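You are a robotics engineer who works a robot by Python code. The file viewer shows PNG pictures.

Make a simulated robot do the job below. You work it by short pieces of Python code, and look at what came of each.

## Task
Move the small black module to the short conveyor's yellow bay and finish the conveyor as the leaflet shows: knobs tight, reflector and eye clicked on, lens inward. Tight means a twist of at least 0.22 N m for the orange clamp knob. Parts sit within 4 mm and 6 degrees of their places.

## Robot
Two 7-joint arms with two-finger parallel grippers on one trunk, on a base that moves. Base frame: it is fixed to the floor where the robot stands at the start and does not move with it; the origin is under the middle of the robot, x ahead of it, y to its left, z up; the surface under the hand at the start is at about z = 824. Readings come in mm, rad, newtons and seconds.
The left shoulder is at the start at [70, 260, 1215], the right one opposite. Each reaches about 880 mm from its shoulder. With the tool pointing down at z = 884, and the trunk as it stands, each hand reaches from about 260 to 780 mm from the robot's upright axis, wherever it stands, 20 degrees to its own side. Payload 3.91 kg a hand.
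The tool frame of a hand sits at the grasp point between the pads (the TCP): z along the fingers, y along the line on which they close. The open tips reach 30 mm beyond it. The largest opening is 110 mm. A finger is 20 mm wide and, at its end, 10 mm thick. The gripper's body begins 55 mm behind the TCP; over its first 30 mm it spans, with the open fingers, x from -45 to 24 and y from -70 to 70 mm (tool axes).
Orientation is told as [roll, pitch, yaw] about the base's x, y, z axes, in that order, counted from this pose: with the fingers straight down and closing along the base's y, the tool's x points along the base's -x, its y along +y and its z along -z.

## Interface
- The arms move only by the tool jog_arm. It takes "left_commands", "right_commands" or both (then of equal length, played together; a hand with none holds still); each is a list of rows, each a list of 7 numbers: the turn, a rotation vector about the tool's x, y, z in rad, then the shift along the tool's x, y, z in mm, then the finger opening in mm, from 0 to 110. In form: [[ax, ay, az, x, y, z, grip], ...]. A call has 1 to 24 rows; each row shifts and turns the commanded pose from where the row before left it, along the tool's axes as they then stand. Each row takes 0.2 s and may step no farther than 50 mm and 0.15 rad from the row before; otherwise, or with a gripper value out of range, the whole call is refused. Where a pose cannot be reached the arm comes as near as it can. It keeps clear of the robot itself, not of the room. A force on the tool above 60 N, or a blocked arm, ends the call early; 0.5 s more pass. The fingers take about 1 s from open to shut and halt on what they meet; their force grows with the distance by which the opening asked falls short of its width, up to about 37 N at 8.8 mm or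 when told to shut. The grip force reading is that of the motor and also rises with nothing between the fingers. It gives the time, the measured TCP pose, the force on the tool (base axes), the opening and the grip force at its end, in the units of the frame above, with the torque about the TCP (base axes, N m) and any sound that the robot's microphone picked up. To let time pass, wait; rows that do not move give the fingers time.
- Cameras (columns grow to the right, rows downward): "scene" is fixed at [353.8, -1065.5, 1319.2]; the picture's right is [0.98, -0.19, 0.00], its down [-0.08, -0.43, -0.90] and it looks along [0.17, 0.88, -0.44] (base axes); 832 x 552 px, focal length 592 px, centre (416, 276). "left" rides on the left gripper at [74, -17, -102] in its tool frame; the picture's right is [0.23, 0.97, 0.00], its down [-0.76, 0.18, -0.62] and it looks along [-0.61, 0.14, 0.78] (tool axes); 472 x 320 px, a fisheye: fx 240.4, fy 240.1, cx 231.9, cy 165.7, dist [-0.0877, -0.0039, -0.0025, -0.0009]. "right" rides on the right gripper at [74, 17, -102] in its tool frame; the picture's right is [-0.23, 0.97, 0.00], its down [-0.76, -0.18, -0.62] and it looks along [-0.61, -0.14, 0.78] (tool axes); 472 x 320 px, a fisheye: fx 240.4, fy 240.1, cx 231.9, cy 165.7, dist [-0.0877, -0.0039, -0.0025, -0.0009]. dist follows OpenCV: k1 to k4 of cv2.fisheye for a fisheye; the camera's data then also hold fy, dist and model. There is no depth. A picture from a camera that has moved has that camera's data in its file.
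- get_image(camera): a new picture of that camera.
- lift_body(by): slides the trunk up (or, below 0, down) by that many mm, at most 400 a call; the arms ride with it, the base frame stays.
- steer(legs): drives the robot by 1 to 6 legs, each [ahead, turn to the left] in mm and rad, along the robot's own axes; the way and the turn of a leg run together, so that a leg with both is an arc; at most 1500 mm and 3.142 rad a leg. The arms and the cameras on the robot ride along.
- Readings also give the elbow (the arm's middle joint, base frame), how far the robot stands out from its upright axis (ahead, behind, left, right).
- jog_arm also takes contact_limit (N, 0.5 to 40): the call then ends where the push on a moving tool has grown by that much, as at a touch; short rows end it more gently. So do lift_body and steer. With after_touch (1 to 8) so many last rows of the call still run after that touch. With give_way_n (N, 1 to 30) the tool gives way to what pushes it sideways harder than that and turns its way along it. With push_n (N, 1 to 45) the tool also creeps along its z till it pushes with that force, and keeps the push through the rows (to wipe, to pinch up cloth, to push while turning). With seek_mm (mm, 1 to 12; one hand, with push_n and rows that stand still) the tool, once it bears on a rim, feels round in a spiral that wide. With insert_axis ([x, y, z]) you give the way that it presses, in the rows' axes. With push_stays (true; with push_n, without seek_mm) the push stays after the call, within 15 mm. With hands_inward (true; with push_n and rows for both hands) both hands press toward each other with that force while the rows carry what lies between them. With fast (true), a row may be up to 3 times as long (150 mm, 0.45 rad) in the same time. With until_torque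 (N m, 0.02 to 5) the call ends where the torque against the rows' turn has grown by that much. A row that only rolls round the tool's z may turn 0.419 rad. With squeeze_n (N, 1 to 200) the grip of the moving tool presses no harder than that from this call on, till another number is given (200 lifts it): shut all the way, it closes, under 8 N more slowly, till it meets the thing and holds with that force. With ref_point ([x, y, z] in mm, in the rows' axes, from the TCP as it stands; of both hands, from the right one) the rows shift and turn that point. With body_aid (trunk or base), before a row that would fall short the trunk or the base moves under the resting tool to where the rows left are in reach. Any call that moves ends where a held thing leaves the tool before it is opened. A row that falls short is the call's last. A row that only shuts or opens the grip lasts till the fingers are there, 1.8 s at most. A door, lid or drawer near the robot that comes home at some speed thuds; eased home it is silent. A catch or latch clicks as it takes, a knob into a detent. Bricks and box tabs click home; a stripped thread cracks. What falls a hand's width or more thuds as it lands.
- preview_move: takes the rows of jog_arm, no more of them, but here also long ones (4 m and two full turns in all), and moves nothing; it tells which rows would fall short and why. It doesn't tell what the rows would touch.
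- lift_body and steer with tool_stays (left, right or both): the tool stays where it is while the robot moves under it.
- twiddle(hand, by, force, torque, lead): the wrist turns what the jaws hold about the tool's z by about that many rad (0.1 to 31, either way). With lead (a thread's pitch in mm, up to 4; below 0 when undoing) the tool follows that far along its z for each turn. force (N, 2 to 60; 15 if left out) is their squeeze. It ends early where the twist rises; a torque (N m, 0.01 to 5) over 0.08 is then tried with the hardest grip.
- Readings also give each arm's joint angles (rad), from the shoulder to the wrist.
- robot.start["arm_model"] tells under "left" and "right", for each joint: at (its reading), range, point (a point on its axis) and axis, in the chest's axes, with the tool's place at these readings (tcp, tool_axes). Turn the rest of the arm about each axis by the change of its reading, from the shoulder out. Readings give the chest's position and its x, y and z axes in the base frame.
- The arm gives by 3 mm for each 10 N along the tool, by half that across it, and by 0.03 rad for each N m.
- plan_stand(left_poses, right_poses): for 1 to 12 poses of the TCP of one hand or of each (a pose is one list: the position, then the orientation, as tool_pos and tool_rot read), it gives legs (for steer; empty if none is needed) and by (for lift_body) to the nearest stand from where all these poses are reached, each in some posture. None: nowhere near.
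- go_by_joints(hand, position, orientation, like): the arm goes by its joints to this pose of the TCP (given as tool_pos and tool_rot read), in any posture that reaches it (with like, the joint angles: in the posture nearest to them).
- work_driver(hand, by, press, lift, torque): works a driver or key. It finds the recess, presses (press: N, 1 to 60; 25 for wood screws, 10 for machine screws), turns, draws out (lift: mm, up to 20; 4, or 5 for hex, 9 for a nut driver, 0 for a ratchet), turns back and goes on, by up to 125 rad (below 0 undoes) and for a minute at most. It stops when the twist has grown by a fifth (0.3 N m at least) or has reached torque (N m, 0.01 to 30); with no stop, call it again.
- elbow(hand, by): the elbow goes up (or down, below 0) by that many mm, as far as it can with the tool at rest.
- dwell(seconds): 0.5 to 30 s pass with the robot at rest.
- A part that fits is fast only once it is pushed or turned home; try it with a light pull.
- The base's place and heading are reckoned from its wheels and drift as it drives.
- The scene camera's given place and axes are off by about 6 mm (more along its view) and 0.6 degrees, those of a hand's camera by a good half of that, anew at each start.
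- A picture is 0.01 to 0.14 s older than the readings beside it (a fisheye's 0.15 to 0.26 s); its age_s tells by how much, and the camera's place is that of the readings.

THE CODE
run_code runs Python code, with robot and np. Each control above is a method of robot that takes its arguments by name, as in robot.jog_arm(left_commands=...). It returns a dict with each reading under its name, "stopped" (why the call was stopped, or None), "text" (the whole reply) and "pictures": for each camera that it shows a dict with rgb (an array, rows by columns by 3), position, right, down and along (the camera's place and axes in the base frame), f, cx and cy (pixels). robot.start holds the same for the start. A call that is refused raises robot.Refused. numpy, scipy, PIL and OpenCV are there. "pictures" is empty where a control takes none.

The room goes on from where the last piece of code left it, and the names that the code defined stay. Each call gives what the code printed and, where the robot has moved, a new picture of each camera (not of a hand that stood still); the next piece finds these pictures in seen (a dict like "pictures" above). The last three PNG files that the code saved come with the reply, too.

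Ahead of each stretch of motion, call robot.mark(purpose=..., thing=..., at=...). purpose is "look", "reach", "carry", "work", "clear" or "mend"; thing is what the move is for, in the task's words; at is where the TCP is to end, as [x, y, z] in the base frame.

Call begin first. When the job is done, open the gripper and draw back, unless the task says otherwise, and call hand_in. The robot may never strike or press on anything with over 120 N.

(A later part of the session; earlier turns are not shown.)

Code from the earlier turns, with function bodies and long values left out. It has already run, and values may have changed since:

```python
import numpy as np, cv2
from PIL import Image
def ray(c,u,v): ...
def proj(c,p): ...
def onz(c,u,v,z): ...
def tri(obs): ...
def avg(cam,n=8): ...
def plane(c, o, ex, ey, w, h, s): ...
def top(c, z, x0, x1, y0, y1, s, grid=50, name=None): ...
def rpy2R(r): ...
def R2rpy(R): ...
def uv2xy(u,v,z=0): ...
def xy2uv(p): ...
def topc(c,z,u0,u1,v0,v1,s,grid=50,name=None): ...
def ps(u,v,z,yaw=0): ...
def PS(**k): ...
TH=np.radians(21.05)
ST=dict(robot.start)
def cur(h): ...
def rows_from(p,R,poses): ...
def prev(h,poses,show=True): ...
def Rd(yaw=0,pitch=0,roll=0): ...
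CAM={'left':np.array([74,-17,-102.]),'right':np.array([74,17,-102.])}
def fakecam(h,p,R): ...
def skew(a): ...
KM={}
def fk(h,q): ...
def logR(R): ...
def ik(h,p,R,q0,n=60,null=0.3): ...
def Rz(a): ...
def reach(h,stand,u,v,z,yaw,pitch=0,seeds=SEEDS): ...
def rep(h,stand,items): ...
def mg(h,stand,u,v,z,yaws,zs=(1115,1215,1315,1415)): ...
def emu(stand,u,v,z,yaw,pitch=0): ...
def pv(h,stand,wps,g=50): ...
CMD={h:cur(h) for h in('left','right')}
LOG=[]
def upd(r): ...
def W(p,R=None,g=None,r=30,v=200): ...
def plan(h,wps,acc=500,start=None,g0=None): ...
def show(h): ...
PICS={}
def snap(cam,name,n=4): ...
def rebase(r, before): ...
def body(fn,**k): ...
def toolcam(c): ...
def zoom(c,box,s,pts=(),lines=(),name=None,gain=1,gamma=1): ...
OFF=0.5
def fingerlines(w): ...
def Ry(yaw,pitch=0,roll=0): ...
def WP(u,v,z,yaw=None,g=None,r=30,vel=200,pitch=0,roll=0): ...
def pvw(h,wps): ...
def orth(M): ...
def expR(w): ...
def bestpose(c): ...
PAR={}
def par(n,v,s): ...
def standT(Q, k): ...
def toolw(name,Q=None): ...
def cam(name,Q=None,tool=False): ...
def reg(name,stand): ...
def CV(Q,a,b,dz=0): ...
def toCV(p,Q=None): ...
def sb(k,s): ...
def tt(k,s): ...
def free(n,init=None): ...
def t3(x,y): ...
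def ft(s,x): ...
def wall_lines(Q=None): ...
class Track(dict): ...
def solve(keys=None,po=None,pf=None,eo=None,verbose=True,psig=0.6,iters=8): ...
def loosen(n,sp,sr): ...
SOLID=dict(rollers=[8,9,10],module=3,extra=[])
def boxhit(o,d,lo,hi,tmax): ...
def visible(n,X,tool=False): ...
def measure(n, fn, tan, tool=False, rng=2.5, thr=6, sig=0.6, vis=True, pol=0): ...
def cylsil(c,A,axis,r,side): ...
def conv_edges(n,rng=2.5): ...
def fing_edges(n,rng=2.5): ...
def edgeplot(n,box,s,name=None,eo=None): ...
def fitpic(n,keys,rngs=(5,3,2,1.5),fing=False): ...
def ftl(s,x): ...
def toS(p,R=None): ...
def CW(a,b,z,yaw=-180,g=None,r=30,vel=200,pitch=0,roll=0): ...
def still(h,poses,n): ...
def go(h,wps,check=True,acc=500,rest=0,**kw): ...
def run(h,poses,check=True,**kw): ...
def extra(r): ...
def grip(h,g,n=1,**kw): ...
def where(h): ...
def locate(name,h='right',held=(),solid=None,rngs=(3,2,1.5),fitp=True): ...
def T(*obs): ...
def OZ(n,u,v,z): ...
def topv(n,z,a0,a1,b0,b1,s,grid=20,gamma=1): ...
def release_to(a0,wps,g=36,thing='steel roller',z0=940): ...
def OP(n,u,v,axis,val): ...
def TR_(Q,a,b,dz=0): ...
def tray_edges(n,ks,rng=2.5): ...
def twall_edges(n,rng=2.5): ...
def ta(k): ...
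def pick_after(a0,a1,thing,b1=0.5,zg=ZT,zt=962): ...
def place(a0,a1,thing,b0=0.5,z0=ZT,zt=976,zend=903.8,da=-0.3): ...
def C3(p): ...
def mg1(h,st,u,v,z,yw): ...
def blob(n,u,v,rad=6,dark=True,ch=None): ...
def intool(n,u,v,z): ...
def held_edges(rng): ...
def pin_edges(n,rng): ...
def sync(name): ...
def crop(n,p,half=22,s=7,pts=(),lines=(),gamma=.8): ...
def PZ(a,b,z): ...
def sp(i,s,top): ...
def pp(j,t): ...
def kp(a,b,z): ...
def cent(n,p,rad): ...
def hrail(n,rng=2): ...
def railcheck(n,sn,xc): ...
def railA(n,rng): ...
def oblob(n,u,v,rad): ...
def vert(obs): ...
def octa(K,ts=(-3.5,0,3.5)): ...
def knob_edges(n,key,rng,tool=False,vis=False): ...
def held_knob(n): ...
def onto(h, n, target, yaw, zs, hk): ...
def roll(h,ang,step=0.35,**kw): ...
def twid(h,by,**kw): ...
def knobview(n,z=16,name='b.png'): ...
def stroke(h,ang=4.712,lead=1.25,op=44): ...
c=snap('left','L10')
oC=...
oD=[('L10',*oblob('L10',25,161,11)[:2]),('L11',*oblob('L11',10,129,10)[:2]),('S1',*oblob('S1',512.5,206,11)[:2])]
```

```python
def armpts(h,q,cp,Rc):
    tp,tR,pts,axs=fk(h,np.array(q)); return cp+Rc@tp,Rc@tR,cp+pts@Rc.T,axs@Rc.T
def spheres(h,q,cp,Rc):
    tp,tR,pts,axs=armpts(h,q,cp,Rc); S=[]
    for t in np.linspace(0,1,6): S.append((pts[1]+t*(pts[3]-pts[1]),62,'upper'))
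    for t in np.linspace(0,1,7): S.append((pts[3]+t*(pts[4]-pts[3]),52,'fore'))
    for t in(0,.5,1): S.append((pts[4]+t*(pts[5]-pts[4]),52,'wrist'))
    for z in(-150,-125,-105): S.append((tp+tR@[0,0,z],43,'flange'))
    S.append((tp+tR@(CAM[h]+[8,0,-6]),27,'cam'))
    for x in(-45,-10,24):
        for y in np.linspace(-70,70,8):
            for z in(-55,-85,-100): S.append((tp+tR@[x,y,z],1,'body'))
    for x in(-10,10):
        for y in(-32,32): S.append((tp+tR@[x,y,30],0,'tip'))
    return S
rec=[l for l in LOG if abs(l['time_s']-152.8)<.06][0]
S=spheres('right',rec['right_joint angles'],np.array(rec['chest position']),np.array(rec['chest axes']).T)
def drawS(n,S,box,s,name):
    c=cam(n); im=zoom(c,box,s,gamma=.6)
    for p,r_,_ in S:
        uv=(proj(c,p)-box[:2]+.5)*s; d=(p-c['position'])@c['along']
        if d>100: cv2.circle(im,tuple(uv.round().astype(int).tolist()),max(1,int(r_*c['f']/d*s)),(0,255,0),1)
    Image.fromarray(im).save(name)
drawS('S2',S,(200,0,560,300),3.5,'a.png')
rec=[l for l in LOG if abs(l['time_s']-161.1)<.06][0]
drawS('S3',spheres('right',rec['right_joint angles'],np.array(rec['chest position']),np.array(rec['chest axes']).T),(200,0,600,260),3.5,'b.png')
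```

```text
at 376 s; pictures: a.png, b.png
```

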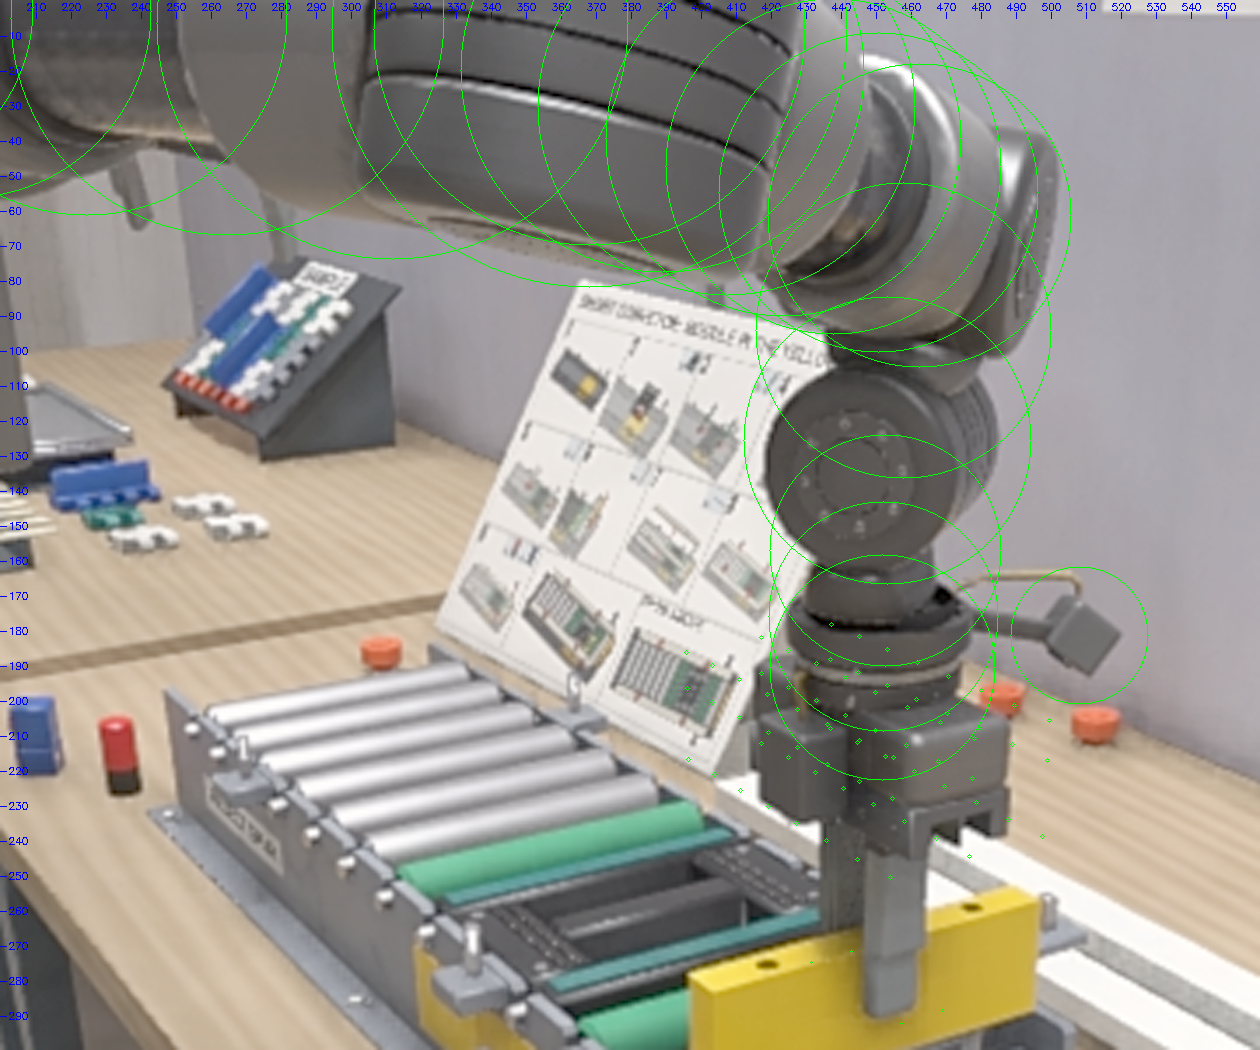

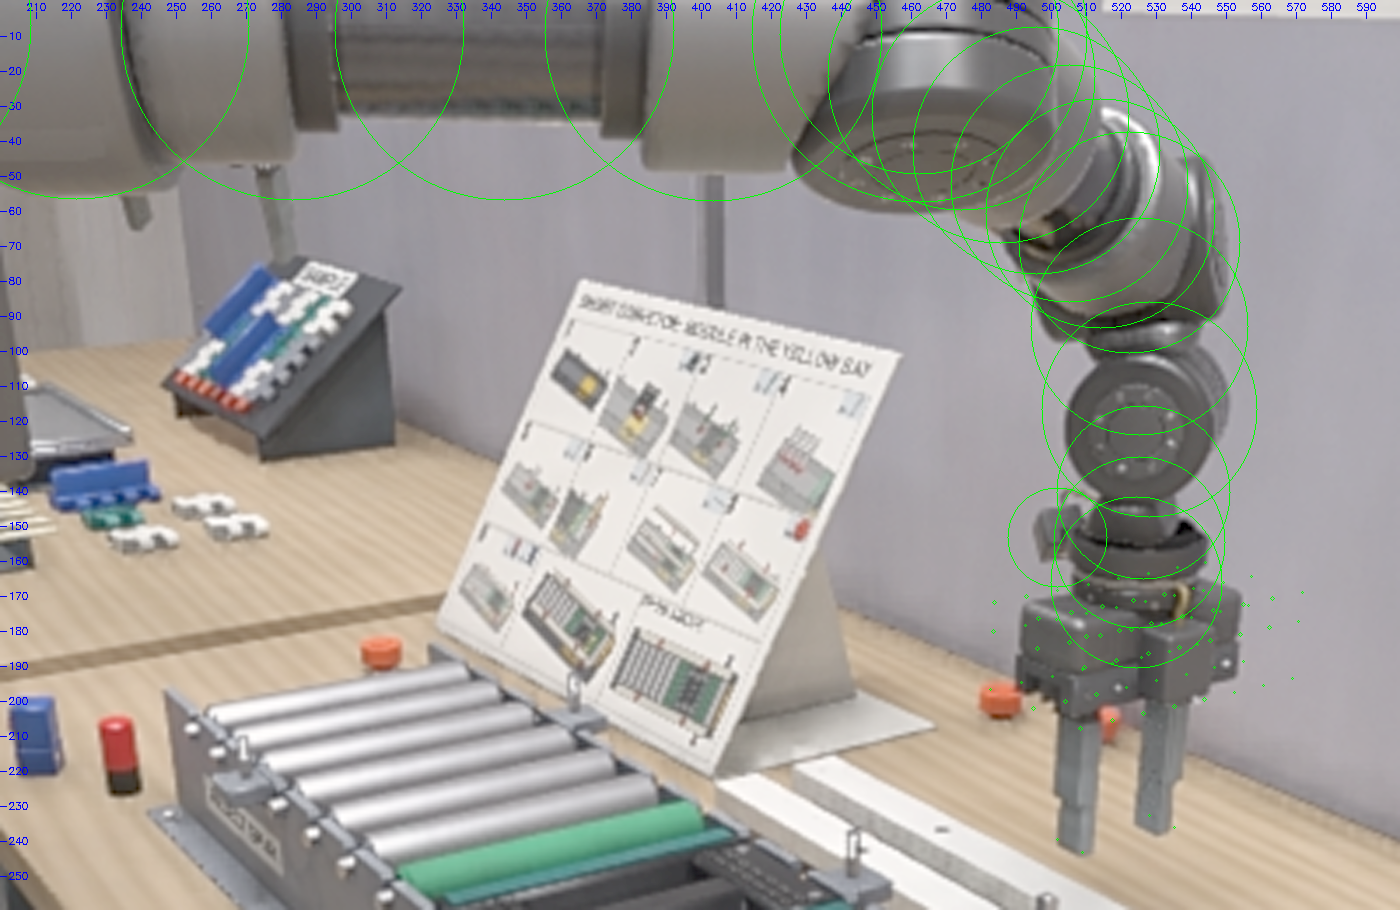

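```python
LTR,LBR=np.array([83.,376.5,1080]),np.array([88.4,225,819])
def clear(S):
    out=dict(wall=1e3,leaf=1e3,table=1e3); e2=(LTR-LBR)/np.linalg.norm(LTR-LBR); Ln=np.linalg.norm(LTR-LBR); e1=np.array([-1.,-.03,0]); e1-=e2*(e1@e2); e1/=np.linalg.norm(e1)
    for p,r_,nm in S:
        q=toCV(p); q[2]+=PAR['conv'][3]; d=q-LBR; c=LBR+np.clip(d@e1,0,420)*e1+np.clip(d@e2,0,Ln)*e2
        out['wall']=min(out['wall'],529-q[1]-r_); out['leaf']=min(out['leaf'],np.linalg.norm(q-c)-r_)
        if nm!='tip': out['table']=min(out['table'],q[2]-817-r_)
    return {k:int(v) for k,v in out.items()}
def Rlean(phi,th):
    # camera on top; hand leaning by th toward azimuth phi (0 = toward the robot's side of the table, + toward the stop end)
    return Rd(TH+PAR['conv'][2]+np.radians(180+phi))@expR([0,np.radians(th),0])
def leanpose(a,b,z,phi,th,off=25.5,back=0):
    R=Rlean(phi,th); return PZ(a,b,z)-R@np.array([0,0,off+back]),R
print(xy2uv(-Rlean(30,33)[:,2]),xy2uv(Rlean(30,33)[:,0]))
def tryp(stand,p,R,h='right',seeds=None):
    su,sv,sh,zc=stand; c=uv2xy(su,sv,zc); Rb=Rz(TH+np.radians(sh)); best=None
    for s in seeds or [[1.5,.5,-2.0,1.5,-1.0,-.2,-1],[1.0,1.2,-1.5,1.8,-.8,-.2,0]]:
        q,err,m_,_=ik(h,Rb.T@(p-c),Rb.T@R,s,40); sc=m_.min() if err<2 else -err/100
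        if best is None or sc>best[0]: best=(sc,q,m_.argmin()+1)
    return best+(clear(spheres(h,best[1],c,Rb)),)
for st in[(3,28,30),(3,28,40),(3,28,48)]:
    for zc in(1220,1300,1360):
        for nm,a,b,ph in[('D',166,488,10),('D',166,488,30),('C',88,467,30),('C',88,467,50)]:
            r=tryp(st+(zc,),*leanpose(a,b,831,ph,33)); print(st,zc,nm,ph,'%.2f j%d'%(r[0],r[2]),r[3],r[1].round(2))
```

```text
[ 0.269 -0.474  0.839] [-0.414  0.729  0.545]
(3, 28, 30) 1220 D 10 0.69 j5 {'wall': 14, 'leaf': 54, 'table': 56} [ 1.38  0.81 -1.75  1.18 -0.78 -0.38 -0.92]
(3, 28, 30) 1220 D 30 0.81 j5 {'wall': 8, 'leaf': 95, 'table': 56} [ 1.36  0.88 -1.74  1.16 -0.66 -0.16 -1.31]
(3, 28, 30) 1220 C 30 0.77 j5 {'wall': 29, 'leaf': 15, 'table': 56} [ 1.37  0.75 -1.74  1.19 -0.7  -0.26 -1.19]
(3, 28, 30) 1220 C 50 0.80 j3 {'wall': 22, 'leaf': 53, 'table': 56} [ 1.37  0.77 -1.76  1.09 -0.64  0.03 -1.56]
(3, 28, 30) 1300 D 10 0.85 j3 {'wall': 14, 'leaf': 54, 'table': 56} [ 1.2   0.73 -1.72  0.99 -0.61 -0.35 -1.02]
(3, 28, 30) 1300 D 30 0.92 j4 {'wall': 8, 'leaf': 95, 'table': 56} [ 1.15  0.78 -1.63  0.96 -0.54 -0.13 -1.44]
(3, 28, 30) 1300 C 30 0.89 j5 {'wall': 29, 'leaf': 15, 'table': 56} [ 1.17  0.67 -1.63  0.99 -0.58 -0.25 -1.35]
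(3, 28, 30) 1300 C 50 0.83 j4 {'wall': 22, 'leaf': 53, 'table': 56} [ 1.19  0.67 -1.69  0.86 -0.54  0.07 -1.68]
(3, 28, 30) 1360 D 10 0.73 j4 {'wall': 14, 'leaf': 54, 'table': 56} [ 1.09  0.62 -1.72  0.76 -0.49 -0.26 -1.09]
(3, 28, 30) 1360 D 30 0.68 j4 {'wall': 8, 'leaf': 95, 'table': 56} [ 1.08  0.66 -1.75  0.72 -0.39  0.   -1.42]
(3, 28, 30) 1360 C 30 0.73 j4 {'wall': 29, 'leaf': 15, 'table': 56} [ 1.1   0.56 -1.73  0.76 -0.44 -0.13 -1.36]
(3, 28, 30) 1360 C 50 0.55 j4 {'wall': 22, 'leaf': 52, 'table': 56} [ 1.11  0.53 -1.82  0.59 -0.38  0.23 -1.64]
(3, 28, 40) 1220 D 10 0.71 j5 {'wall': 14, 'leaf': 54, 'table': 56} [ 1.34  1.11 -1.74  1.38 -0.76 -0.43 -0.87]
(3, 28, 40) 1220 D 30 0.84 j3 {'wall': 8, 'leaf': 95, 'table': 56} [ 1.31  1.18 -1.73  1.35 -0.61 -0.2  -1.27]
(3, 28, 40) 1220 C 30 0.79 j5 {'wall': 29, 'leaf': 15, 'table': 56} [ 1.34  1.05 -1.73  1.39 -0.67 -0.32 -1.14]
(3, 28, 40) 1220 C 50 0.82 j3 {'wall': 22, 'leaf': 53, 'table': 56} [ 1.33  1.08 -1.74  1.3  -0.6  -0.04 -1.52]
(3, 28, 40) 1300 D 10 0.87 j5 {'wall': 14, 'leaf': 54, 'table': 56} [ 1.07  1.02 -1.57  1.21 -0.6  -0.43 -1.  ]
(3, 28, 40) 1300 D 30 0.99 j3 {'wall': 8, 'leaf': 95, 'table': 56} [ 1.04  1.08 -1.58  1.17 -0.48 -0.18 -1.37]
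(3, 28, 40) 1300 C 30 0.93 j5 {'wall': 29, 'leaf': 15, 'table': 56} [ 1.09  0.96 -1.59  1.22 -0.53 -0.32 -1.28]
(3, 28, 40) 1300 C 50 0.95 j3 {'wall': 22, 'leaf': 53, 'table': 56} [ 1.1   0.98 -1.61  1.12 -0.49 -0.02 -1.63]
(3, 28, 40) 1360 D 10 0.97 j3 {'wall': 14, 'leaf': 54, 'table': 56} [ 0.97  0.92 -1.59  1.03 -0.46 -0.37 -1.05]
(3, 28, 40) 1360 D 30 0.94 j4 {'wall': 8, 'leaf': 95, 'table': 56} [ 0.95  0.97 -1.61  0.98 -0.35 -0.1  -1.39]
(3, 28, 40) 1360 C 30 0.95 j3 {'wall': 29, 'leaf': 15, 'table': 56} [ 0.99  0.87 -1.61  1.04 -0.41 -0.25 -1.33]
(3, 28, 40) 1360 C 50 0.88 j4 {'wall': 22, 'leaf': 53, 'table': 56} [ 1.    0.87 -1.65  0.91 -0.37  0.07 -1.65]
(3, 28, 48) 1220 D 10 0.76 j5 {'wall': 14, 'leaf': 54, 'table': 56} [ 1.29  1.33 -1.74  1.49 -0.71 -0.44 -0.84]
(3, 28, 48) 1220 D 30 0.88 j5 {'wall': 8, 'leaf': 95, 'table': 56} [ 1.07  1.4  -1.51  1.45 -0.59 -0.22 -1.28]
(3, 28, 48) 1220 C 30 0.84 j3 {'wall': 29, 'leaf': 15, 'table': 56} [ 1.29  1.28 -1.73  1.52 -0.63 -0.34 -1.12]
(3, 28, 48) 1220 C 50 0.87 j5 {'wall': 22, 'leaf': 53, 'table': 56} [ 1.13  1.31 -1.53  1.42 -0.6  -0.08 -1.54]
(3, 28, 48) 1300 D 10 0.94 j5 {'wall': 14, 'leaf': 54, 'table': 56} [ 0.96  1.23 -1.55  1.33 -0.53 -0.43 -0.94]
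(3, 28, 48) 1300 D 30 1.01 j3 {'wall': 8, 'leaf': 95, 'table': 56} [ 0.91  1.28 -1.56  1.29 -0.38 -0.18 -1.3 ]
(3, 28, 48) 1300 C 30 1.00 j5 {'wall': 29, 'leaf': 15, 'table': 56} [ 0.99  1.18 -1.56  1.35 -0.46 -0.33 -1.22]
(3, 28, 48) 1300 C 50 0.99 j3 {'wall': 22, 'leaf': 53, 'table': 56} [ 0.98  1.2  -1.57  1.25 -0.4  -0.03 -1.57]
(3, 28, 48) 1360 D 10 0.99 j3 {'wall': 14, 'leaf': 54, 'table': 56} [ 0.85  1.12 -1.57  1.16 -0.39 -0.38 -0.97]
(3, 28, 48) 1360 D 30 0.98 j3 {'wall': 8, 'leaf': 95, 'table': 56} [ 0.81  1.16 -1.58  1.11 -0.25 -0.12 -1.31]
(3, 28, 48) 1360 C 30 0.98 j3 {'wall': 29, 'leaf': 15, 'table': 56} [ 0.89  1.07 -1.58  1.18 -0.33 -0.27 -1.26]
(3, 28, 48) 1360 C 50 0.96 j3 {'wall': 22, 'leaf': 53, 'table': 56} [ 0.88  1.08 -1.61  1.07 -0.27  0.04 -1.58]
at 376 s; pictures: none, as the robot has not moved
```

```python
c=snap('scene','S8',4); 
try: reg('S8',1)
except Exception as e: print(e)
Image.fromarray(cv2.resize(PICS['S8']['rgb'].astype(np.uint8),None,fx=1.6,fy=1.6,interpolation=cv2.INTER_CUBIC)).save('a.png')
Image.fromarray(cv2.resize(PICS['R20']['rgb'].astype(np.uint8),None,fx=2.5,fy=2.5,interpolation=cv2.INTER_CUBIC)).save('b.png')
Image.fromarray(cv2.resize(PICS['L0']['rgb'].astype(np.uint8),None,fx=2.5,fy=2.5,interpolation=cv2.INTER_CUBIC)).save('c.png')
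print(list(PICS.keys()))
for n in PICS:
    if 'hand' in PICS[n] and 'pic_'+n in PAR:
        p,R=toolw(n); print(n,C3(p),np.degrees(R2rpy(R)-[0,0,TH+PAR['conv'][2]]).round(1))
```

```text
['L0', 'R0', 'L1', 'R1', 'L2', 'S1', 'R2', 'R3', 'R4', 'R5', 'R6', 'G0', 'R7', 'R8', 'R9', 'R10', 'R11', 'R12', 'R13', 'S2', 'R14', 'R15', 'S3', 'R16', 'R17', 'S4', 'R18', 'R19', 'S5', 'R20', 'S6', 'L3', 'L4', 'L5', 'L6', 'S7', 'L7', 'L8', 'L9', 'L10', 'L11', 'S8']
L0 [  83.1  -77.9 1213.7] [ -0.1  -0.  -21. ]
R0 [ 381.  -131.  1128.9] [  0.1   0.  -20.9]
L1 [-152.2  185.4 1072.1] [ 10.1 -26.9  12.1]
R1 [ 256.1  -11.2 1273.9] [0.1 0.  2.7]
L2 [-359.3   67.  1217.1] [ 10.1 -27.   35.6]
R2 [ 299.6   33.5 1108.8] [ -0.2   0.2 -89.3]
R3 [349.2   2.3 987.2] [  -0.2   -0.1 -177.2]
R4 [348.8   2.7 984.2] [  -0.1   -0.1 -179.5]
R5 [  1.   -1.  932.5] [  -0.3   -0.  -179.9]
R6 [100.8  -0.1 945.8] [  -0.2    0.2 -180. ]
R7 [401.3   0.4 967.3] [  -0.3    0.1 -180. ]
R8 [702.2   0.1 942. ] [  -0.4    0.1 -179.8]
R9 [ 269.2  347.2 1096.2] [  0.2   0.4 -94.5]
R10 [269.2 347.7 941. ] [  0.2   0.4 -94.6]
R11 [268.9 353.2 874.4] [  0.1   0.  -94.6]
R12 [ 268.7  353.3 1028.5] [ -0.1  -0.  -94.6]
R13 [595.5  -5.3 965.9] [  -0.4   -0.  -180. ]
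R14 [595.2  -4.3 966. ] [  -0.4   -0.  -180. ]
R15 [447.9 256.7 926.5] [ -0.3   0.1 -89.8]
R16 [449. 258. 863.] [  0.1  -0.2 -90.3]
R17 [275.  103.4 960.3] [  0.1  -0.2 -90.4]
R18 [449.1 198.  910.3] [  0.   -0.2 -90.3]
R19 [ 273.2 -103.8  964.5] [ -0.1   0.1 -89.9]
R20 [ 469.4  129.1 1033.2] [   0.1    0.4 -180.2]
L3 [-158.4  135.8  925.7] [   0.1   -0.2 -174.9]
L4 [-157.3  133.9  854.2] [  -0.2   -0.1 -173. ]
L5 [ 125.5 -106.4 1004.3] [  0.2   0.  -75.1]
L6 [ 123.6 -102.7  954.7] [ 0.  -0.  -1.7]
L7 [ 125.3 -102.8  951.2] [-0.4  0.1 -1.5]
L8 [-264.9  131.3  853.6] [  -0.1    0.2 -162.4]
L9 [ 125.2  105.8 1004.7] [  0.   -0.  -39.8]
L10 [125.5 105.1 950.6] [ 0.1 -0.1 50. ]
L11 [126.7 104.6 948.5] [ 0.2  0.3 68.7]
at 376 s; pictures: a.png, b.png, c.png
```

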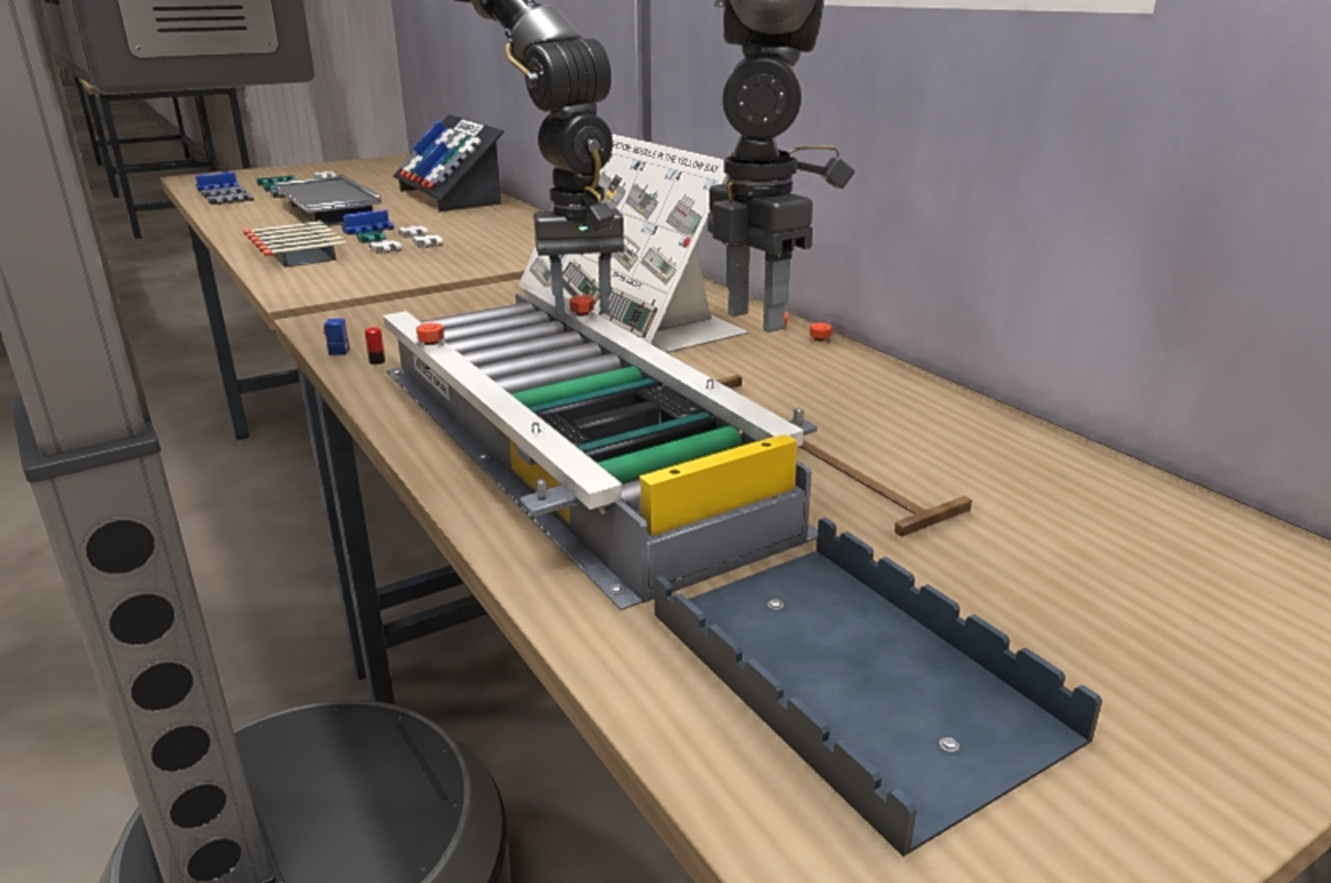

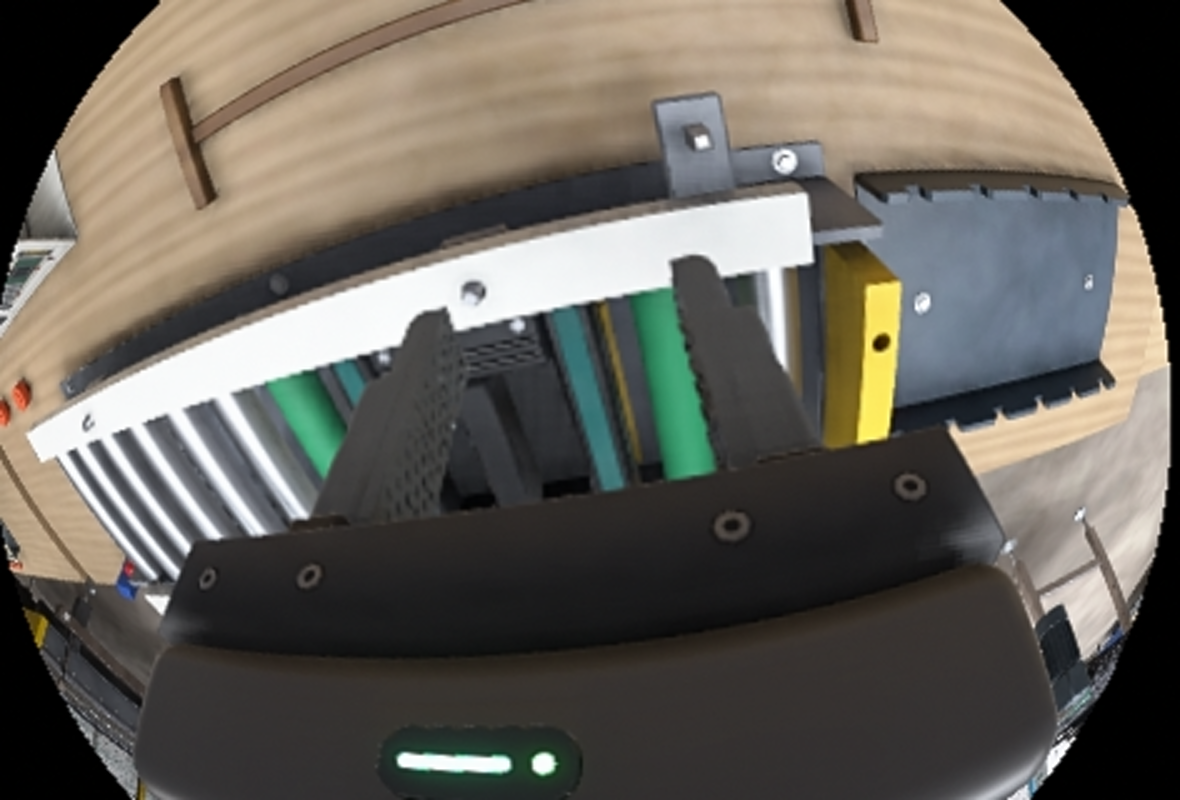

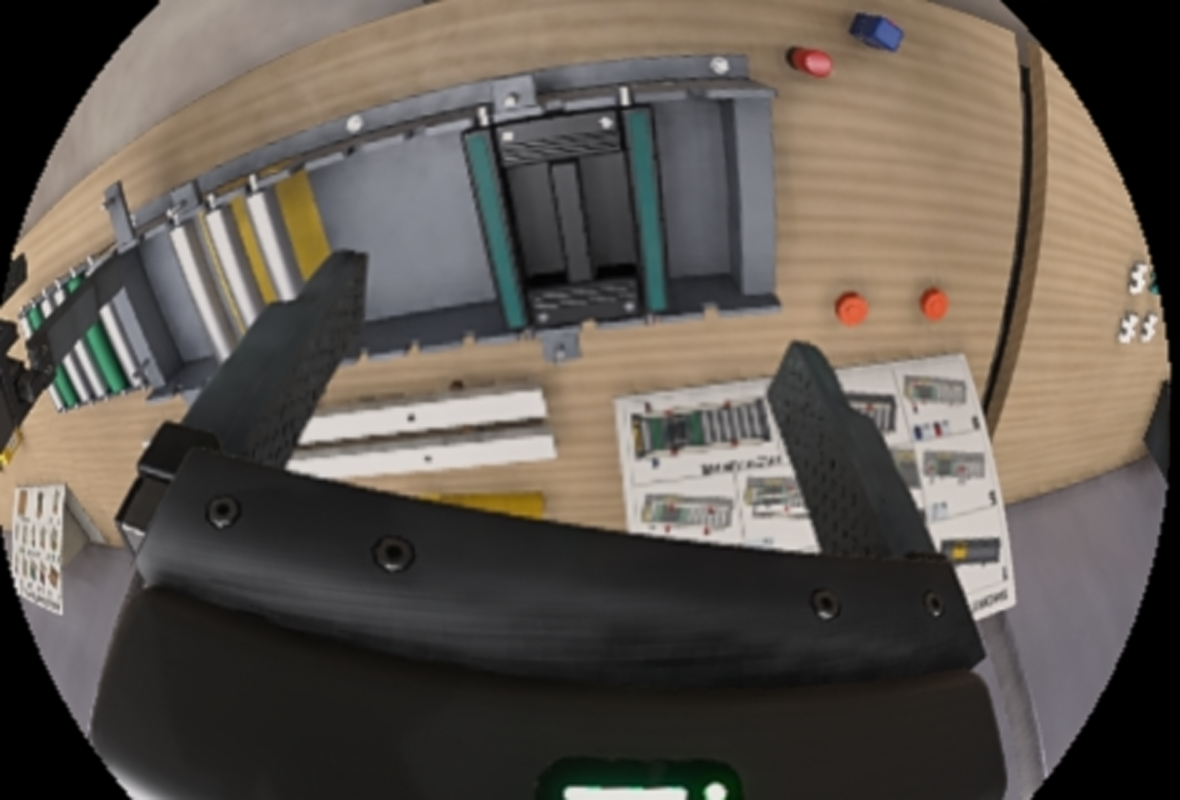

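```python
import time
def Rv(yaw): return Rd(TH+PAR['conv'][2]+np.radians(yaw))
def best_yaw(st,a,b,z,yaws=(-180,-135,-90,-45)):
    r=[(tryp(st,PZ(a,b,z),Rv(y)),y) for y in yaws]; r.sort(key=lambda t:-t[0][0]); return '%5.2f(j%d,y%d)'%(max(r[0][0][0],-.99),r[0][0][2],r[0][1])
t0=time.time()
for (su,sv,sh) in [(3,28,32),(3,28,38),(3,28,44),(10,5,38),(-10,28,38)]:
  for zc in (1417,):
    st=(su,sv,sh,zc)
    o=[]
    for nm,(p,R) in dict(C=leanpose(88,467,831,45,33),D=leanpose(166,488,831,10,33)).items():
        r=tryp(st,p,R); o.append('%s %5.2f(j%d) %s'%(nm,r[0],r[2],r[3]))
    print(st,o)
    print('    ',{nm:best_yaw(st,*x,yaws=(-135,-90)) for nm,x in dict(FR=(425,104,955),NR=(425,-104,951),NRh=(425,-104,1000),refl=(-112,-113,865),eye=(-178,-152,865),pegN=(525,-144,990),pegF=(525,144,990)).items()})
print(time.time()-t0)
```

```text
(3, 28, 32, 1417) ["C  0.15(j4) {'wall': 26, 'leaf': 42, 'table': 56}", "D  0.41(j4) {'wall': 14, 'leaf': 54, 'table': 56}"]
     {'FR': ' 0.46(j4,y-135)', 'NR': ' 0.12(j4,y-135)', 'NRh': '-0.13(j4,y-135)', 'refl': ' 0.23(j2,y-135)', 'eye': ' 0.05(j2,y-135)', 'pegN': ' 0.20(j4,y-135)', 'pegF': ' 0.66(j4,y-135)'}
(3, 28, 38, 1417) ["C  0.56(j4) {'wall': 25, 'leaf': 44, 'table': 56}", "D  0.67(j4) {'wall': 14, 'leaf': 54, 'table': 56}"]
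     {'FR': ' 0.44(j4,y-135)', 'NR': ' 0.15(j4,y-135)', 'NRh': '-0.02(j4,y-135)', 'refl': ' 0.31(j2,y-135)', 'eye': ' 0.14(j2,y-135)', 'pegN': ' 0.26(j4,y-135)', 'pegF': ' 0.64(j4,y-135)'}
(3, 28, 44, 1417) ["C  0.74(j4) {'wall': 25, 'leaf': 44, 'table': 56}", "D  0.83(j4) {'wall': 14, 'leaf': 54, 'table': 56}"]
     {'FR': ' 0.44(j4,y-135)', 'NR': ' 0.18(j4,y-135)', 'NRh': ' 0.03(j4,y-135)', 'refl': ' 0.35(j5,y-90)', 'eye': ' 0.22(j2,y-135)', 'pegN': ' 0.29(j5,y-135)', 'pegF': ' 0.65(j4,y-135)'}
(10, 5, 38, 1417) ["C -0.04(j4) {'wall': 28, 'leaf': 41, 'table': 57}", "D  0.37(j4) {'wall': 14, 'leaf': 54, 'table': 56}"]
     {'FR': ' 0.49(j4,y-135)', 'NR': ' 0.15(j4,y-135)', 'NRh': ' 0.01(j4,y-135)', 'refl': ' 0.34(j2,y-135)', 'eye': ' 0.16(j2,y-135)', 'pegN': ' 0.24(j4,y-135)', 'pegF': ' 0.69(j4,y-135)'}
(-10, 28, 38, 1417) ["C  0.58(j4) {'wall': 25, 'leaf': 44, 'table': 56}", "D  0.69(j4) {'wall': 14, 'leaf': 54, 'table': 56}"]
     {'FR': ' 0.46(j4,y-135)', 'NR': ' 0.17(j4,y-135)', 'NRh': ' 0.03(j4,y-135)', 'refl': ' 0.33(j5,y-90)', 'eye': ' 0.16(j2,y-135)', 'pegN': ' 0.30(j4,y-135)', 'pegF': ' 0.67(j4,y-135)'}
1.0221374034881592
at 376 s; pictures: none, as the robot has not moved
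```

```python
for (su,sv,sh) in [(3,28,44),(3,28,50),(3,28,56),(3,28,62)]:
  for zc in (1417,1428):
    st=(su,sv,sh,zc)
    o=[]
    for nm,(p,R) in dict(C=leanpose(88,467,831,45,33),D=leanpose(166,488,831,10,33)).items():
        r=tryp(st,p,R); o.append('%s %5.2f(j%d) %s'%(nm,r[0],r[2],r[3]))
    print(st,o)
    print('    ',{nm:best_yaw(st,*x,yaws=(-135,-90)) for nm,x in dict(FR=(425,104,955),NR=(425,-104,951),NRh=(425,-104,1000),refl=(-112,-113,865),eye=(-178,-152,865),pegN=(525,-144,990),pegF=(525,144,990)).items()})
print(KM['right']['lim'])
for l in LOG[:0]: pass
print(robot.start['text'])
```

```text
(3, 28, 44, 1417) ["C  0.74(j4) {'wall': 25, 'leaf': 44, 'table': 56}", "D  0.83(j4) {'wall': 14, 'leaf': 54, 'table': 56}"]
     {'FR': ' 0.44(j4,y-135)', 'NR': ' 0.18(j4,y-135)', 'NRh': ' 0.03(j4,y-135)', 'refl': ' 0.35(j5,y-90)', 'eye': ' 0.22(j2,y-135)', 'pegN': ' 0.29(j5,y-135)', 'pegF': ' 0.65(j4,y-135)'}
(3, 28, 44, 1428) ["C  0.67(j4) {'wall': 25, 'leaf': 44, 'table': 56}", "D  0.76(j4) {'wall': 14, 'leaf': 54, 'table': 56}"]
     {'FR': ' 0.46(j4,y-135)', 'NR': ' 0.22(j4,y-135)', 'NRh': ' 0.07(j4,y-135)', 'refl': ' 0.35(j5,y-90)', 'eye': ' 0.23(j2,y-135)', 'pegN': ' 0.32(j5,y-135)', 'pegF': ' 0.68(j4,y-135)'}
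(3, 28, 50, 1417) ["C  0.86(j4) {'wall': 25, 'leaf': 44, 'table': 56}", "D  0.93(j4) {'wall': 14, 'leaf': 54, 'table': 56}"]
     {'FR': ' 0.45(j4,y-135)', 'NR': ' 0.24(j4,y-135)', 'NRh': ' 0.09(j4,y-135)', 'refl': ' 0.36(j5,y-90)', 'eye': ' 0.31(j2,y-135)', 'pegN': ' 0.19(j5,y-135)', 'pegF': ' 0.58(j3,y-90)'}
(3, 28, 50, 1428) ["C  0.80(j4) {'wall': 25, 'leaf': 44, 'table': 56}", "D  0.87(j4) {'wall': 14, 'leaf': 54, 'table': 56}"]
     {'FR': ' 0.48(j4,y-135)', 'NR': ' 0.27(j4,y-135)', 'NRh': ' 0.12(j4,y-135)', 'refl': ' 0.37(j5,y-90)', 'eye': ' 0.32(j2,y-135)', 'pegN': ' 0.22(j5,y-135)', 'pegF': ' 0.59(j3,y-90)'}
(3, 28, 56, 1417) ["C  0.94(j4) {'wall': 25, 'leaf': 44, 'table': 56}", "D  0.97(j3) {'wall': 14, 'leaf': 54, 'table': 56}"]
     {'FR': ' 0.49(j4,y-135)', 'NR': ' 0.30(j5,y-135)', 'NRh': ' 0.15(j5,y-135)', 'refl': ' 0.38(j5,y-90)', 'eye': ' 0.36(j5,y-90)', 'pegN': ' 0.12(j5,y-135)', 'pegF': ' 0.49(j3,y-90)'}
(3, 28, 56, 1428) ["C  0.88(j4) {'wall': 25, 'leaf': 44, 'table': 56}", "D  0.95(j4) {'wall': 14, 'leaf': 54, 'table': 56}"]
     {'FR': ' 0.52(j4,y-135)', 'NR': ' 0.33(j5,y-135)', 'NRh': ' 0.18(j5,y-135)', 'refl': ' 0.38(j5,y-90)', 'eye': ' 0.36(j5,y-90)', 'pegN': ' 0.15(j5,y-135)', 'pegF': ' 0.54(j3,y-135)'}
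(3, 28, 62, 1417) ["C  0.95(j3) {'wall': 25, 'leaf': 44, 'table': 56}", "D  0.95(j3) {'wall': 14, 'leaf': 54, 'table': 56}"]
     {'FR': ' 0.55(j4,y-135)', 'NR': ' 0.23(j5,y-135)', 'NRh': ' 0.10(j5,y-135)', 'refl': ' 0.39(j5,y-90)', 'eye': ' 0.38(j5,y-90)', 'pegN': ' 0.08(j5,y-135)', 'pegF': ' 0.53(j3,y-90)'}
(3, 28, 62, 1428) ["C  0.92(j4) {'wall': 25, 'leaf': 44, 'table': 56}", "D  0.95(j3) {'wall': 14, 'leaf': 54, 'table': 56}"]
     {'FR': ' 0.57(j4,y-135)', 'NR': ' 0.26(j5,y-135)', 'NRh': ' 0.13(j5,y-135)', 'refl': ' 0.40(j5,y-90)', 'eye': ' 0.38(j5,y-90)', 'pegN': ' 0.11(j5,y-135)', 'pegF': ' 0.56(j5,y-135)'}
[[-1.152  2.967]
 [-0.401  2.566]
 [-2.566  2.566]
 [ 0.035  2.513]
 [-1.466  1.466]
 [-2.007  2.007]
 [-3.002  3.002]]
time_s: 0.0
left_tool_pos: [289.7, 125.4, 1213.6]
left_tool_rot: [-0.003, 0.0, 0.0]
left_force: [-0.5, -0.2, -1.0]
left_ft_torque: [-0.02, -0.02, 0.0]
left_gripper_width: 109.8
left_grip_force: 0.2
left_joint angles: [2.461, 0.419, -1.494, 2.391, -1.145, 0.846, -2.51]
left_elbow: [293.7, 386.7, 1494.2]
right_tool_pos: [348.4, -171.1, 1128.3]
right_tool_rot: [0.001, 0.001, 0.0]
right_force: [-0.1, -0.1, -0.1]
right_ft_torque: [0.01, 0.02, 0.04]
right_gripper_width: 109.9
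right_grip_force: 0.0
right_joint angles: [2.077, 0.504, -1.412, 2.45, -1.459, 0.586, -2.697]
right_elbow: [369.9, -415.7, 1386.9]
trunk travel left (down, up): [-725.0, 215.0]
robot x, y, heading: [-3.1, -0.2, 0.002]
stands out: [452.0, 284.0, 454.0, 486.0]
chest position: [0.9, -1.4, 1214.7]
chest axes: [[1.0, 0.0, -0.0001], [0.0, 1.0, 0.0], [0.0001, 0.0, 1.0]]
at 376 s; pictures: none, as the robot has not moved
```

```python
def crop(n,P,half,s,gamma=.75):
    c=cam(n); uv=proj(c,P).ravel()
    u,v=int(round(uv[0])),int(round(uv[1])); H,Wd=c['rgb'].shape[:2]
    if not(0<=u<Wd and 0<=v<H): return None
    im=np.pad(c['rgb'],((half,half),(half,half),(0,0)))[v:v+2*half,u:u+2*half]
    im=cv2.resize(im.astype(np.float32),None,fx=s,fy=s,interpolation=cv2.INTER_CUBIC); im=(255*(np.clip(im,0,255)/255.)**gamma).astype(np.uint8).copy()
    cv2.putText(im,'%s %d,%d'%(n,u,v),(3,14),0,.45,(255,255,0),1); return im
def sheet(ims,cols,name):
    ims=[i for i in ims if i is not None]; h,w=ims[0].shape[:2]; rows=int(np.ceil(len(ims)/cols)); S=np.zeros((rows*h,cols*w,3),np.uint8)
    for k,i in enumerate(ims): S[k//cols*h:k//cols*h+h,k%cols*w:k%cols*w+w]=i
    Image.fromarray(S).save(name)
Pe=PZ(-178,-152,845)
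ims=[]
for n in ['L0','R0','L1','L2','R1','R2','R5','R6','L3','L4','L5','L6','L7','L8','L9','L10','L11','S1','S8','R20']:
    try: ims.append(crop(n,Pe,22,6))
    except Exception as e: print(n,e)
sheet(ims,5,'a.png')
```

```text
at 376 s; pictures: a.png
```

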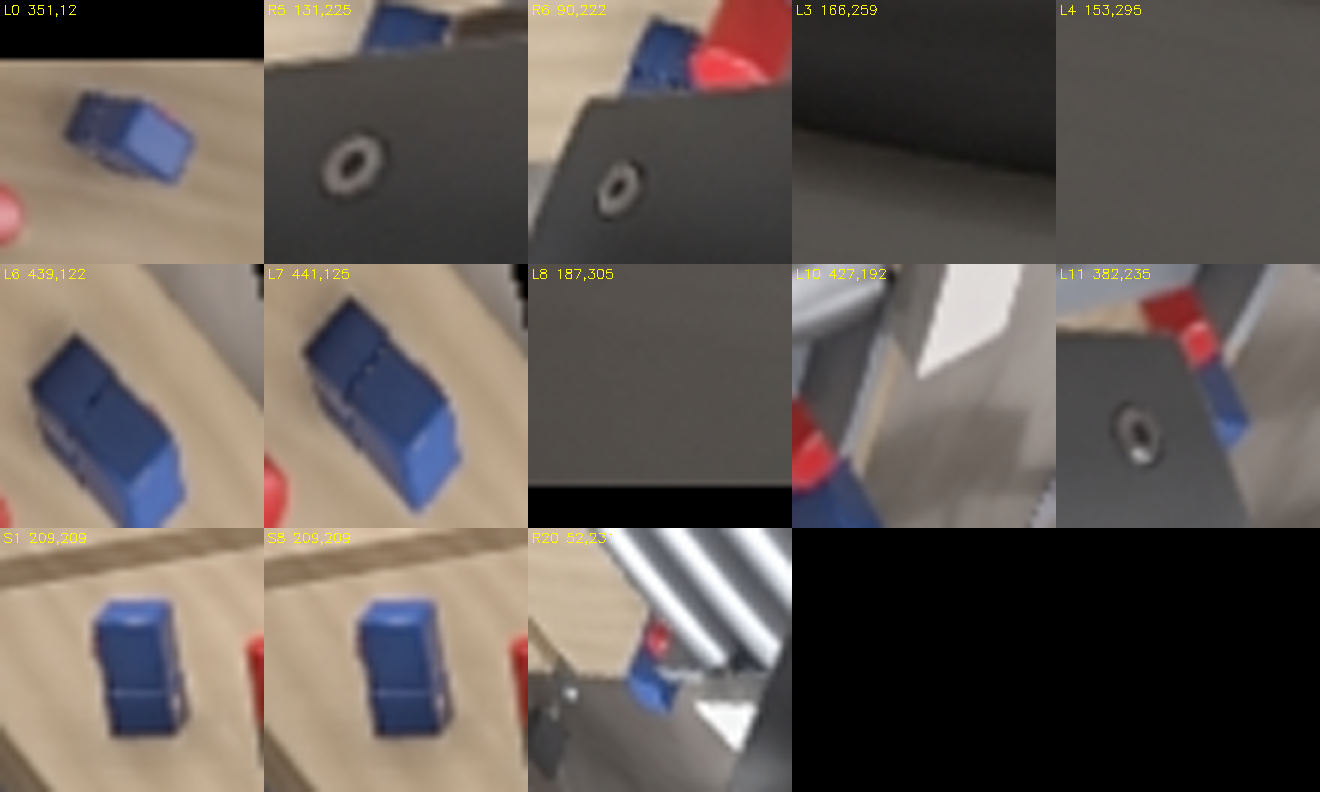

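```python
def zz(n,box,s,gamma=.7): return zoom(cam(n),box,s,gamma=gamma)
a=zz('L0',(310,0,370,40),12); b=zz('L7',(405,100,465,165),10); c_=zz('S8',(195,190,250,235),12)
Image.fromarray(a).save('a.png');Image.fromarray(b).save('b.png');Image.fromarray(c_).save('c.png')
print(C3(cam('S8')['position']),C3(cam('L7')['position']),C3(cam('L0')['position']), OFF)
```

```text
[1211.  -441.5 1314. ] [ 139.4 -175.6 1049.4] [  72.7 -151.6 1311.7] 0.5
at 376 s; pictures: a.png, b.png, c.png
```

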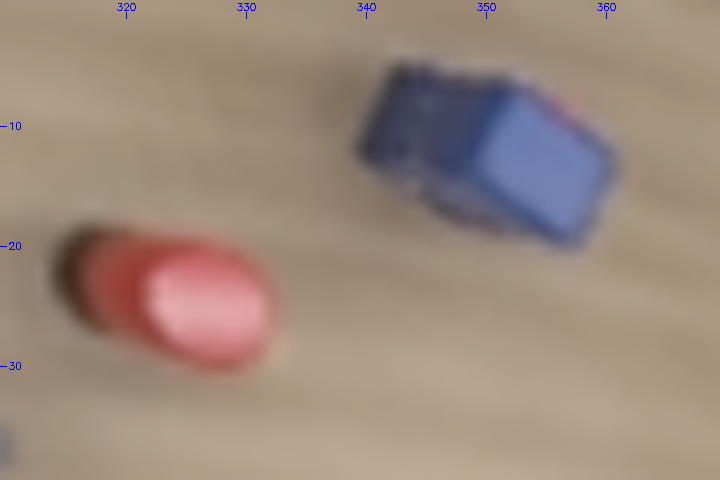

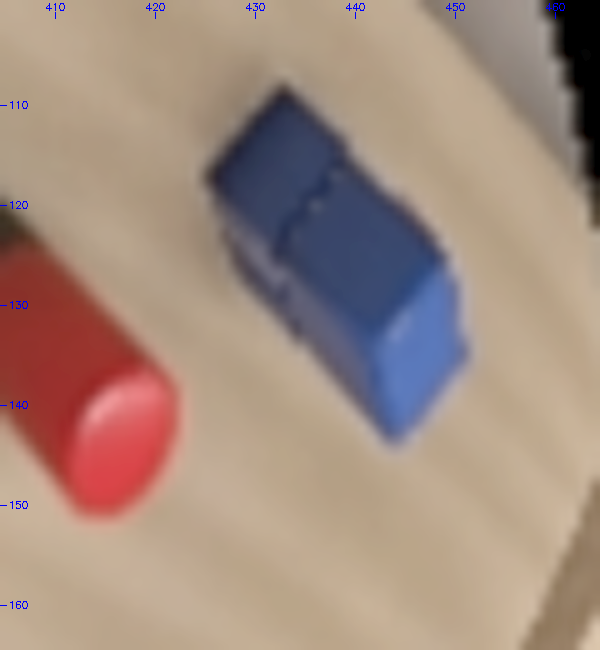

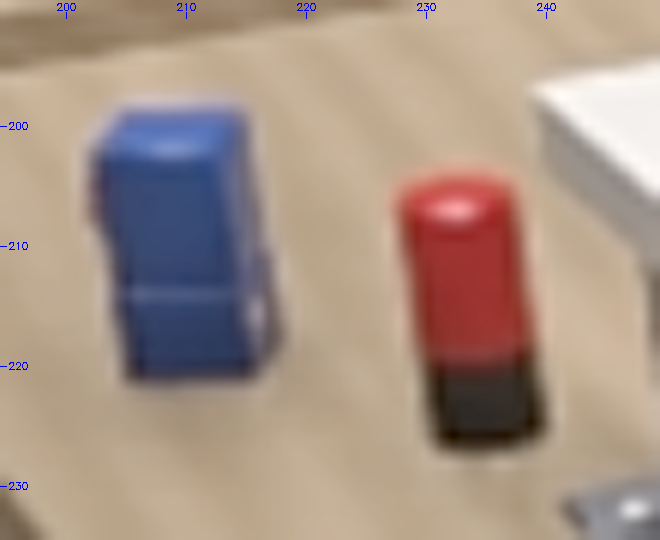

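```python
EC={}
EC['A']=T(('L0',352.5,5.8),('L7',449,125.5),('S8',202.8,202.3)); EC['B']=T(('L0',361,12.8),('L7',451.5,135),('S8',204.5,198.6))
EC['C']=T(('L0',357.5,20.3),('L7',444,144.3),('S8',215,198.5)); EC['D']=T(('L0',348.3,13.5),('L7',441,133.5),('S8',213,202.5))
for k in EC: print(k,EC[k])
print('bottom',T(('L0',343,4.8),('L7',432.8,108),('S8',205,221.3)),T(('L0',339,12.2),('L7',425,117),('S8',215.8,221.2)))
print('refl top',T(('L0',327,24.8),('L7',416.6,143.6),('S8',232.5,206.2)))
P_=np.array([EC[k][0] for k in 'ABCD']); print(P_.mean(0)); 
for i in range(4):
    d=P_[(i+1)%4]-P_[i]; print(np.linalg.norm(d[:2]).round(1),np.degrees(np.arctan2(d[1],d[0])).round(1))
```

```text
A (array([-172.7, -165.3,  864.8]), [[-0.1, 1.0], [0.8, -1.1], [-0.0, 0.1]])
B (array([-193. , -154.6,  866.1]), [[0.0, 0.0], [0.4, -0.4], [0.6, 0.1]])
C (array([-181.4, -133.6,  865.7]), [[-0.1, 0.3], [0.6, -0.6], [0.4, 0.1]])
D (array([-160.1, -145.1,  863.8]), [[-0.2, 0.8], [0.9, -0.6], [0.0, 0.2]])
bottom (array([-173. , -166.5,  817.3]), [[-0.1, 0.4], [0.9, -0.7], [0.5, 0.3]]) (array([-159.8, -144.9,  817.7]), [[-0.1, 0.5], [0.8, -0.9], [0.4, 0.1]])
refl top (array([-107.2, -113.8,  864.8]), [[-0.1, 0.5], [0.9, -1.2], [0.5, -0.1]])
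[-176.8  -149.65  865.1 ]
22.9 152.2
24.0 61.1
24.2 -28.4
23.8 -122.0
at 376 s; pictures: none, as the robot has not moved
```

```python
EYE=np.array([-176.8,-149.7,865.]); REFL=np.array([-107.2,-113.8,865.])
sync('L11')
print(C3(CMD['left'][0]),where('left'))
p0,R0_=CMD['left']
wps=[W(p0+[0,0,75],None,None,r=35,v=130),CW(-243,-80,1120,yaw=25,vel=220)]
pvw('left',wps)
robot.mark(purpose='clear',thing='orange clamp knob',at=wps[-1]['p'].round(0).tolist())
r=go('left',wps); print(ST['left_joint angles'],ST['stands out'])
```

```text
[126.7 104.6 948.5] [125.5 105.1 949. ]
14 rows: left hand would fall short: row 12, 13, 14 (row 12: joint 3, 4 at its end (1 is at the shoulder); short by 12.0 mm and 0.017 rad; the last pose is in reach with the trunk moved by -300.0 mm; with body_aid the robot looks for a place from which the rows are in reach)
Traceback (most recent call last):
  File "code97", line 8, in <module>
    r=go('left',wps); print(ST['left_joint angles'],ST['stands out'])
  File "code27", line 11, in go
    return run(h,ps_,check,**kw)
  File "code27", line 18, in run
    if 'every row is in reach' not in t: raise RuntimeError('NOT RUN: '+t)
                                         ^^^^^^^^^^^^^^^^^^^^^^^^^^^^^^^^^
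RuntimeError: NOT RUN: left hand would fall short: row 12, 13, 14 (row 12: joint 3, 4 at its end (1 is at the shoulder); short by 12.0 mm and 0.017 rad; the last pose is in reach with the trunk moved by -300.0 mm; with body_aid the robot looks for a place from which the rows are in reach)
at 376 s; pictures: scene
```

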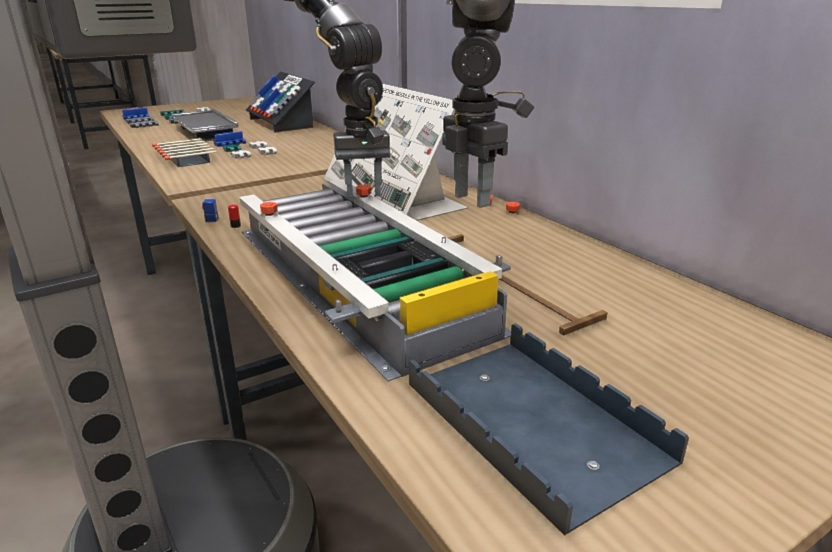

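```python
wps=[W(p0+[0,0,70],None,None,r=30,v=130),CW(-243,-30,1030,yaw=25,vel=220)]
pvw('left',wps)
robot.mark(purpose='clear',thing='orange clamp knob',at=wps[-1]['p'].round(0).tolist())
r=go('left',wps); print(ST['left_joint angles'],ST['stands out'],ST['left_elbow'])
```

```text
14 rows: every row is in reach
left t 378.9 uvz [-337.   365.8 1030.9] rpy [ 0.46 -0.29 24.5 ] err [1.  1.2 0.9] F [ 0.6 -0.7 -0.1] T [ 0.01  0.04 -0.01] w 47.6 gf 0.0 q [ 1.8   0.73 -2.56  2.27 -0.79 -0.36 -3.01] stop None
[1.799, 0.73, -2.559, 2.274, -0.789, -0.356, -3.011] [576.0, 284.0, 578.0, 621.0] [162.2, 605.6, 1459.1]
at 379 s; pictures: scene, left
```

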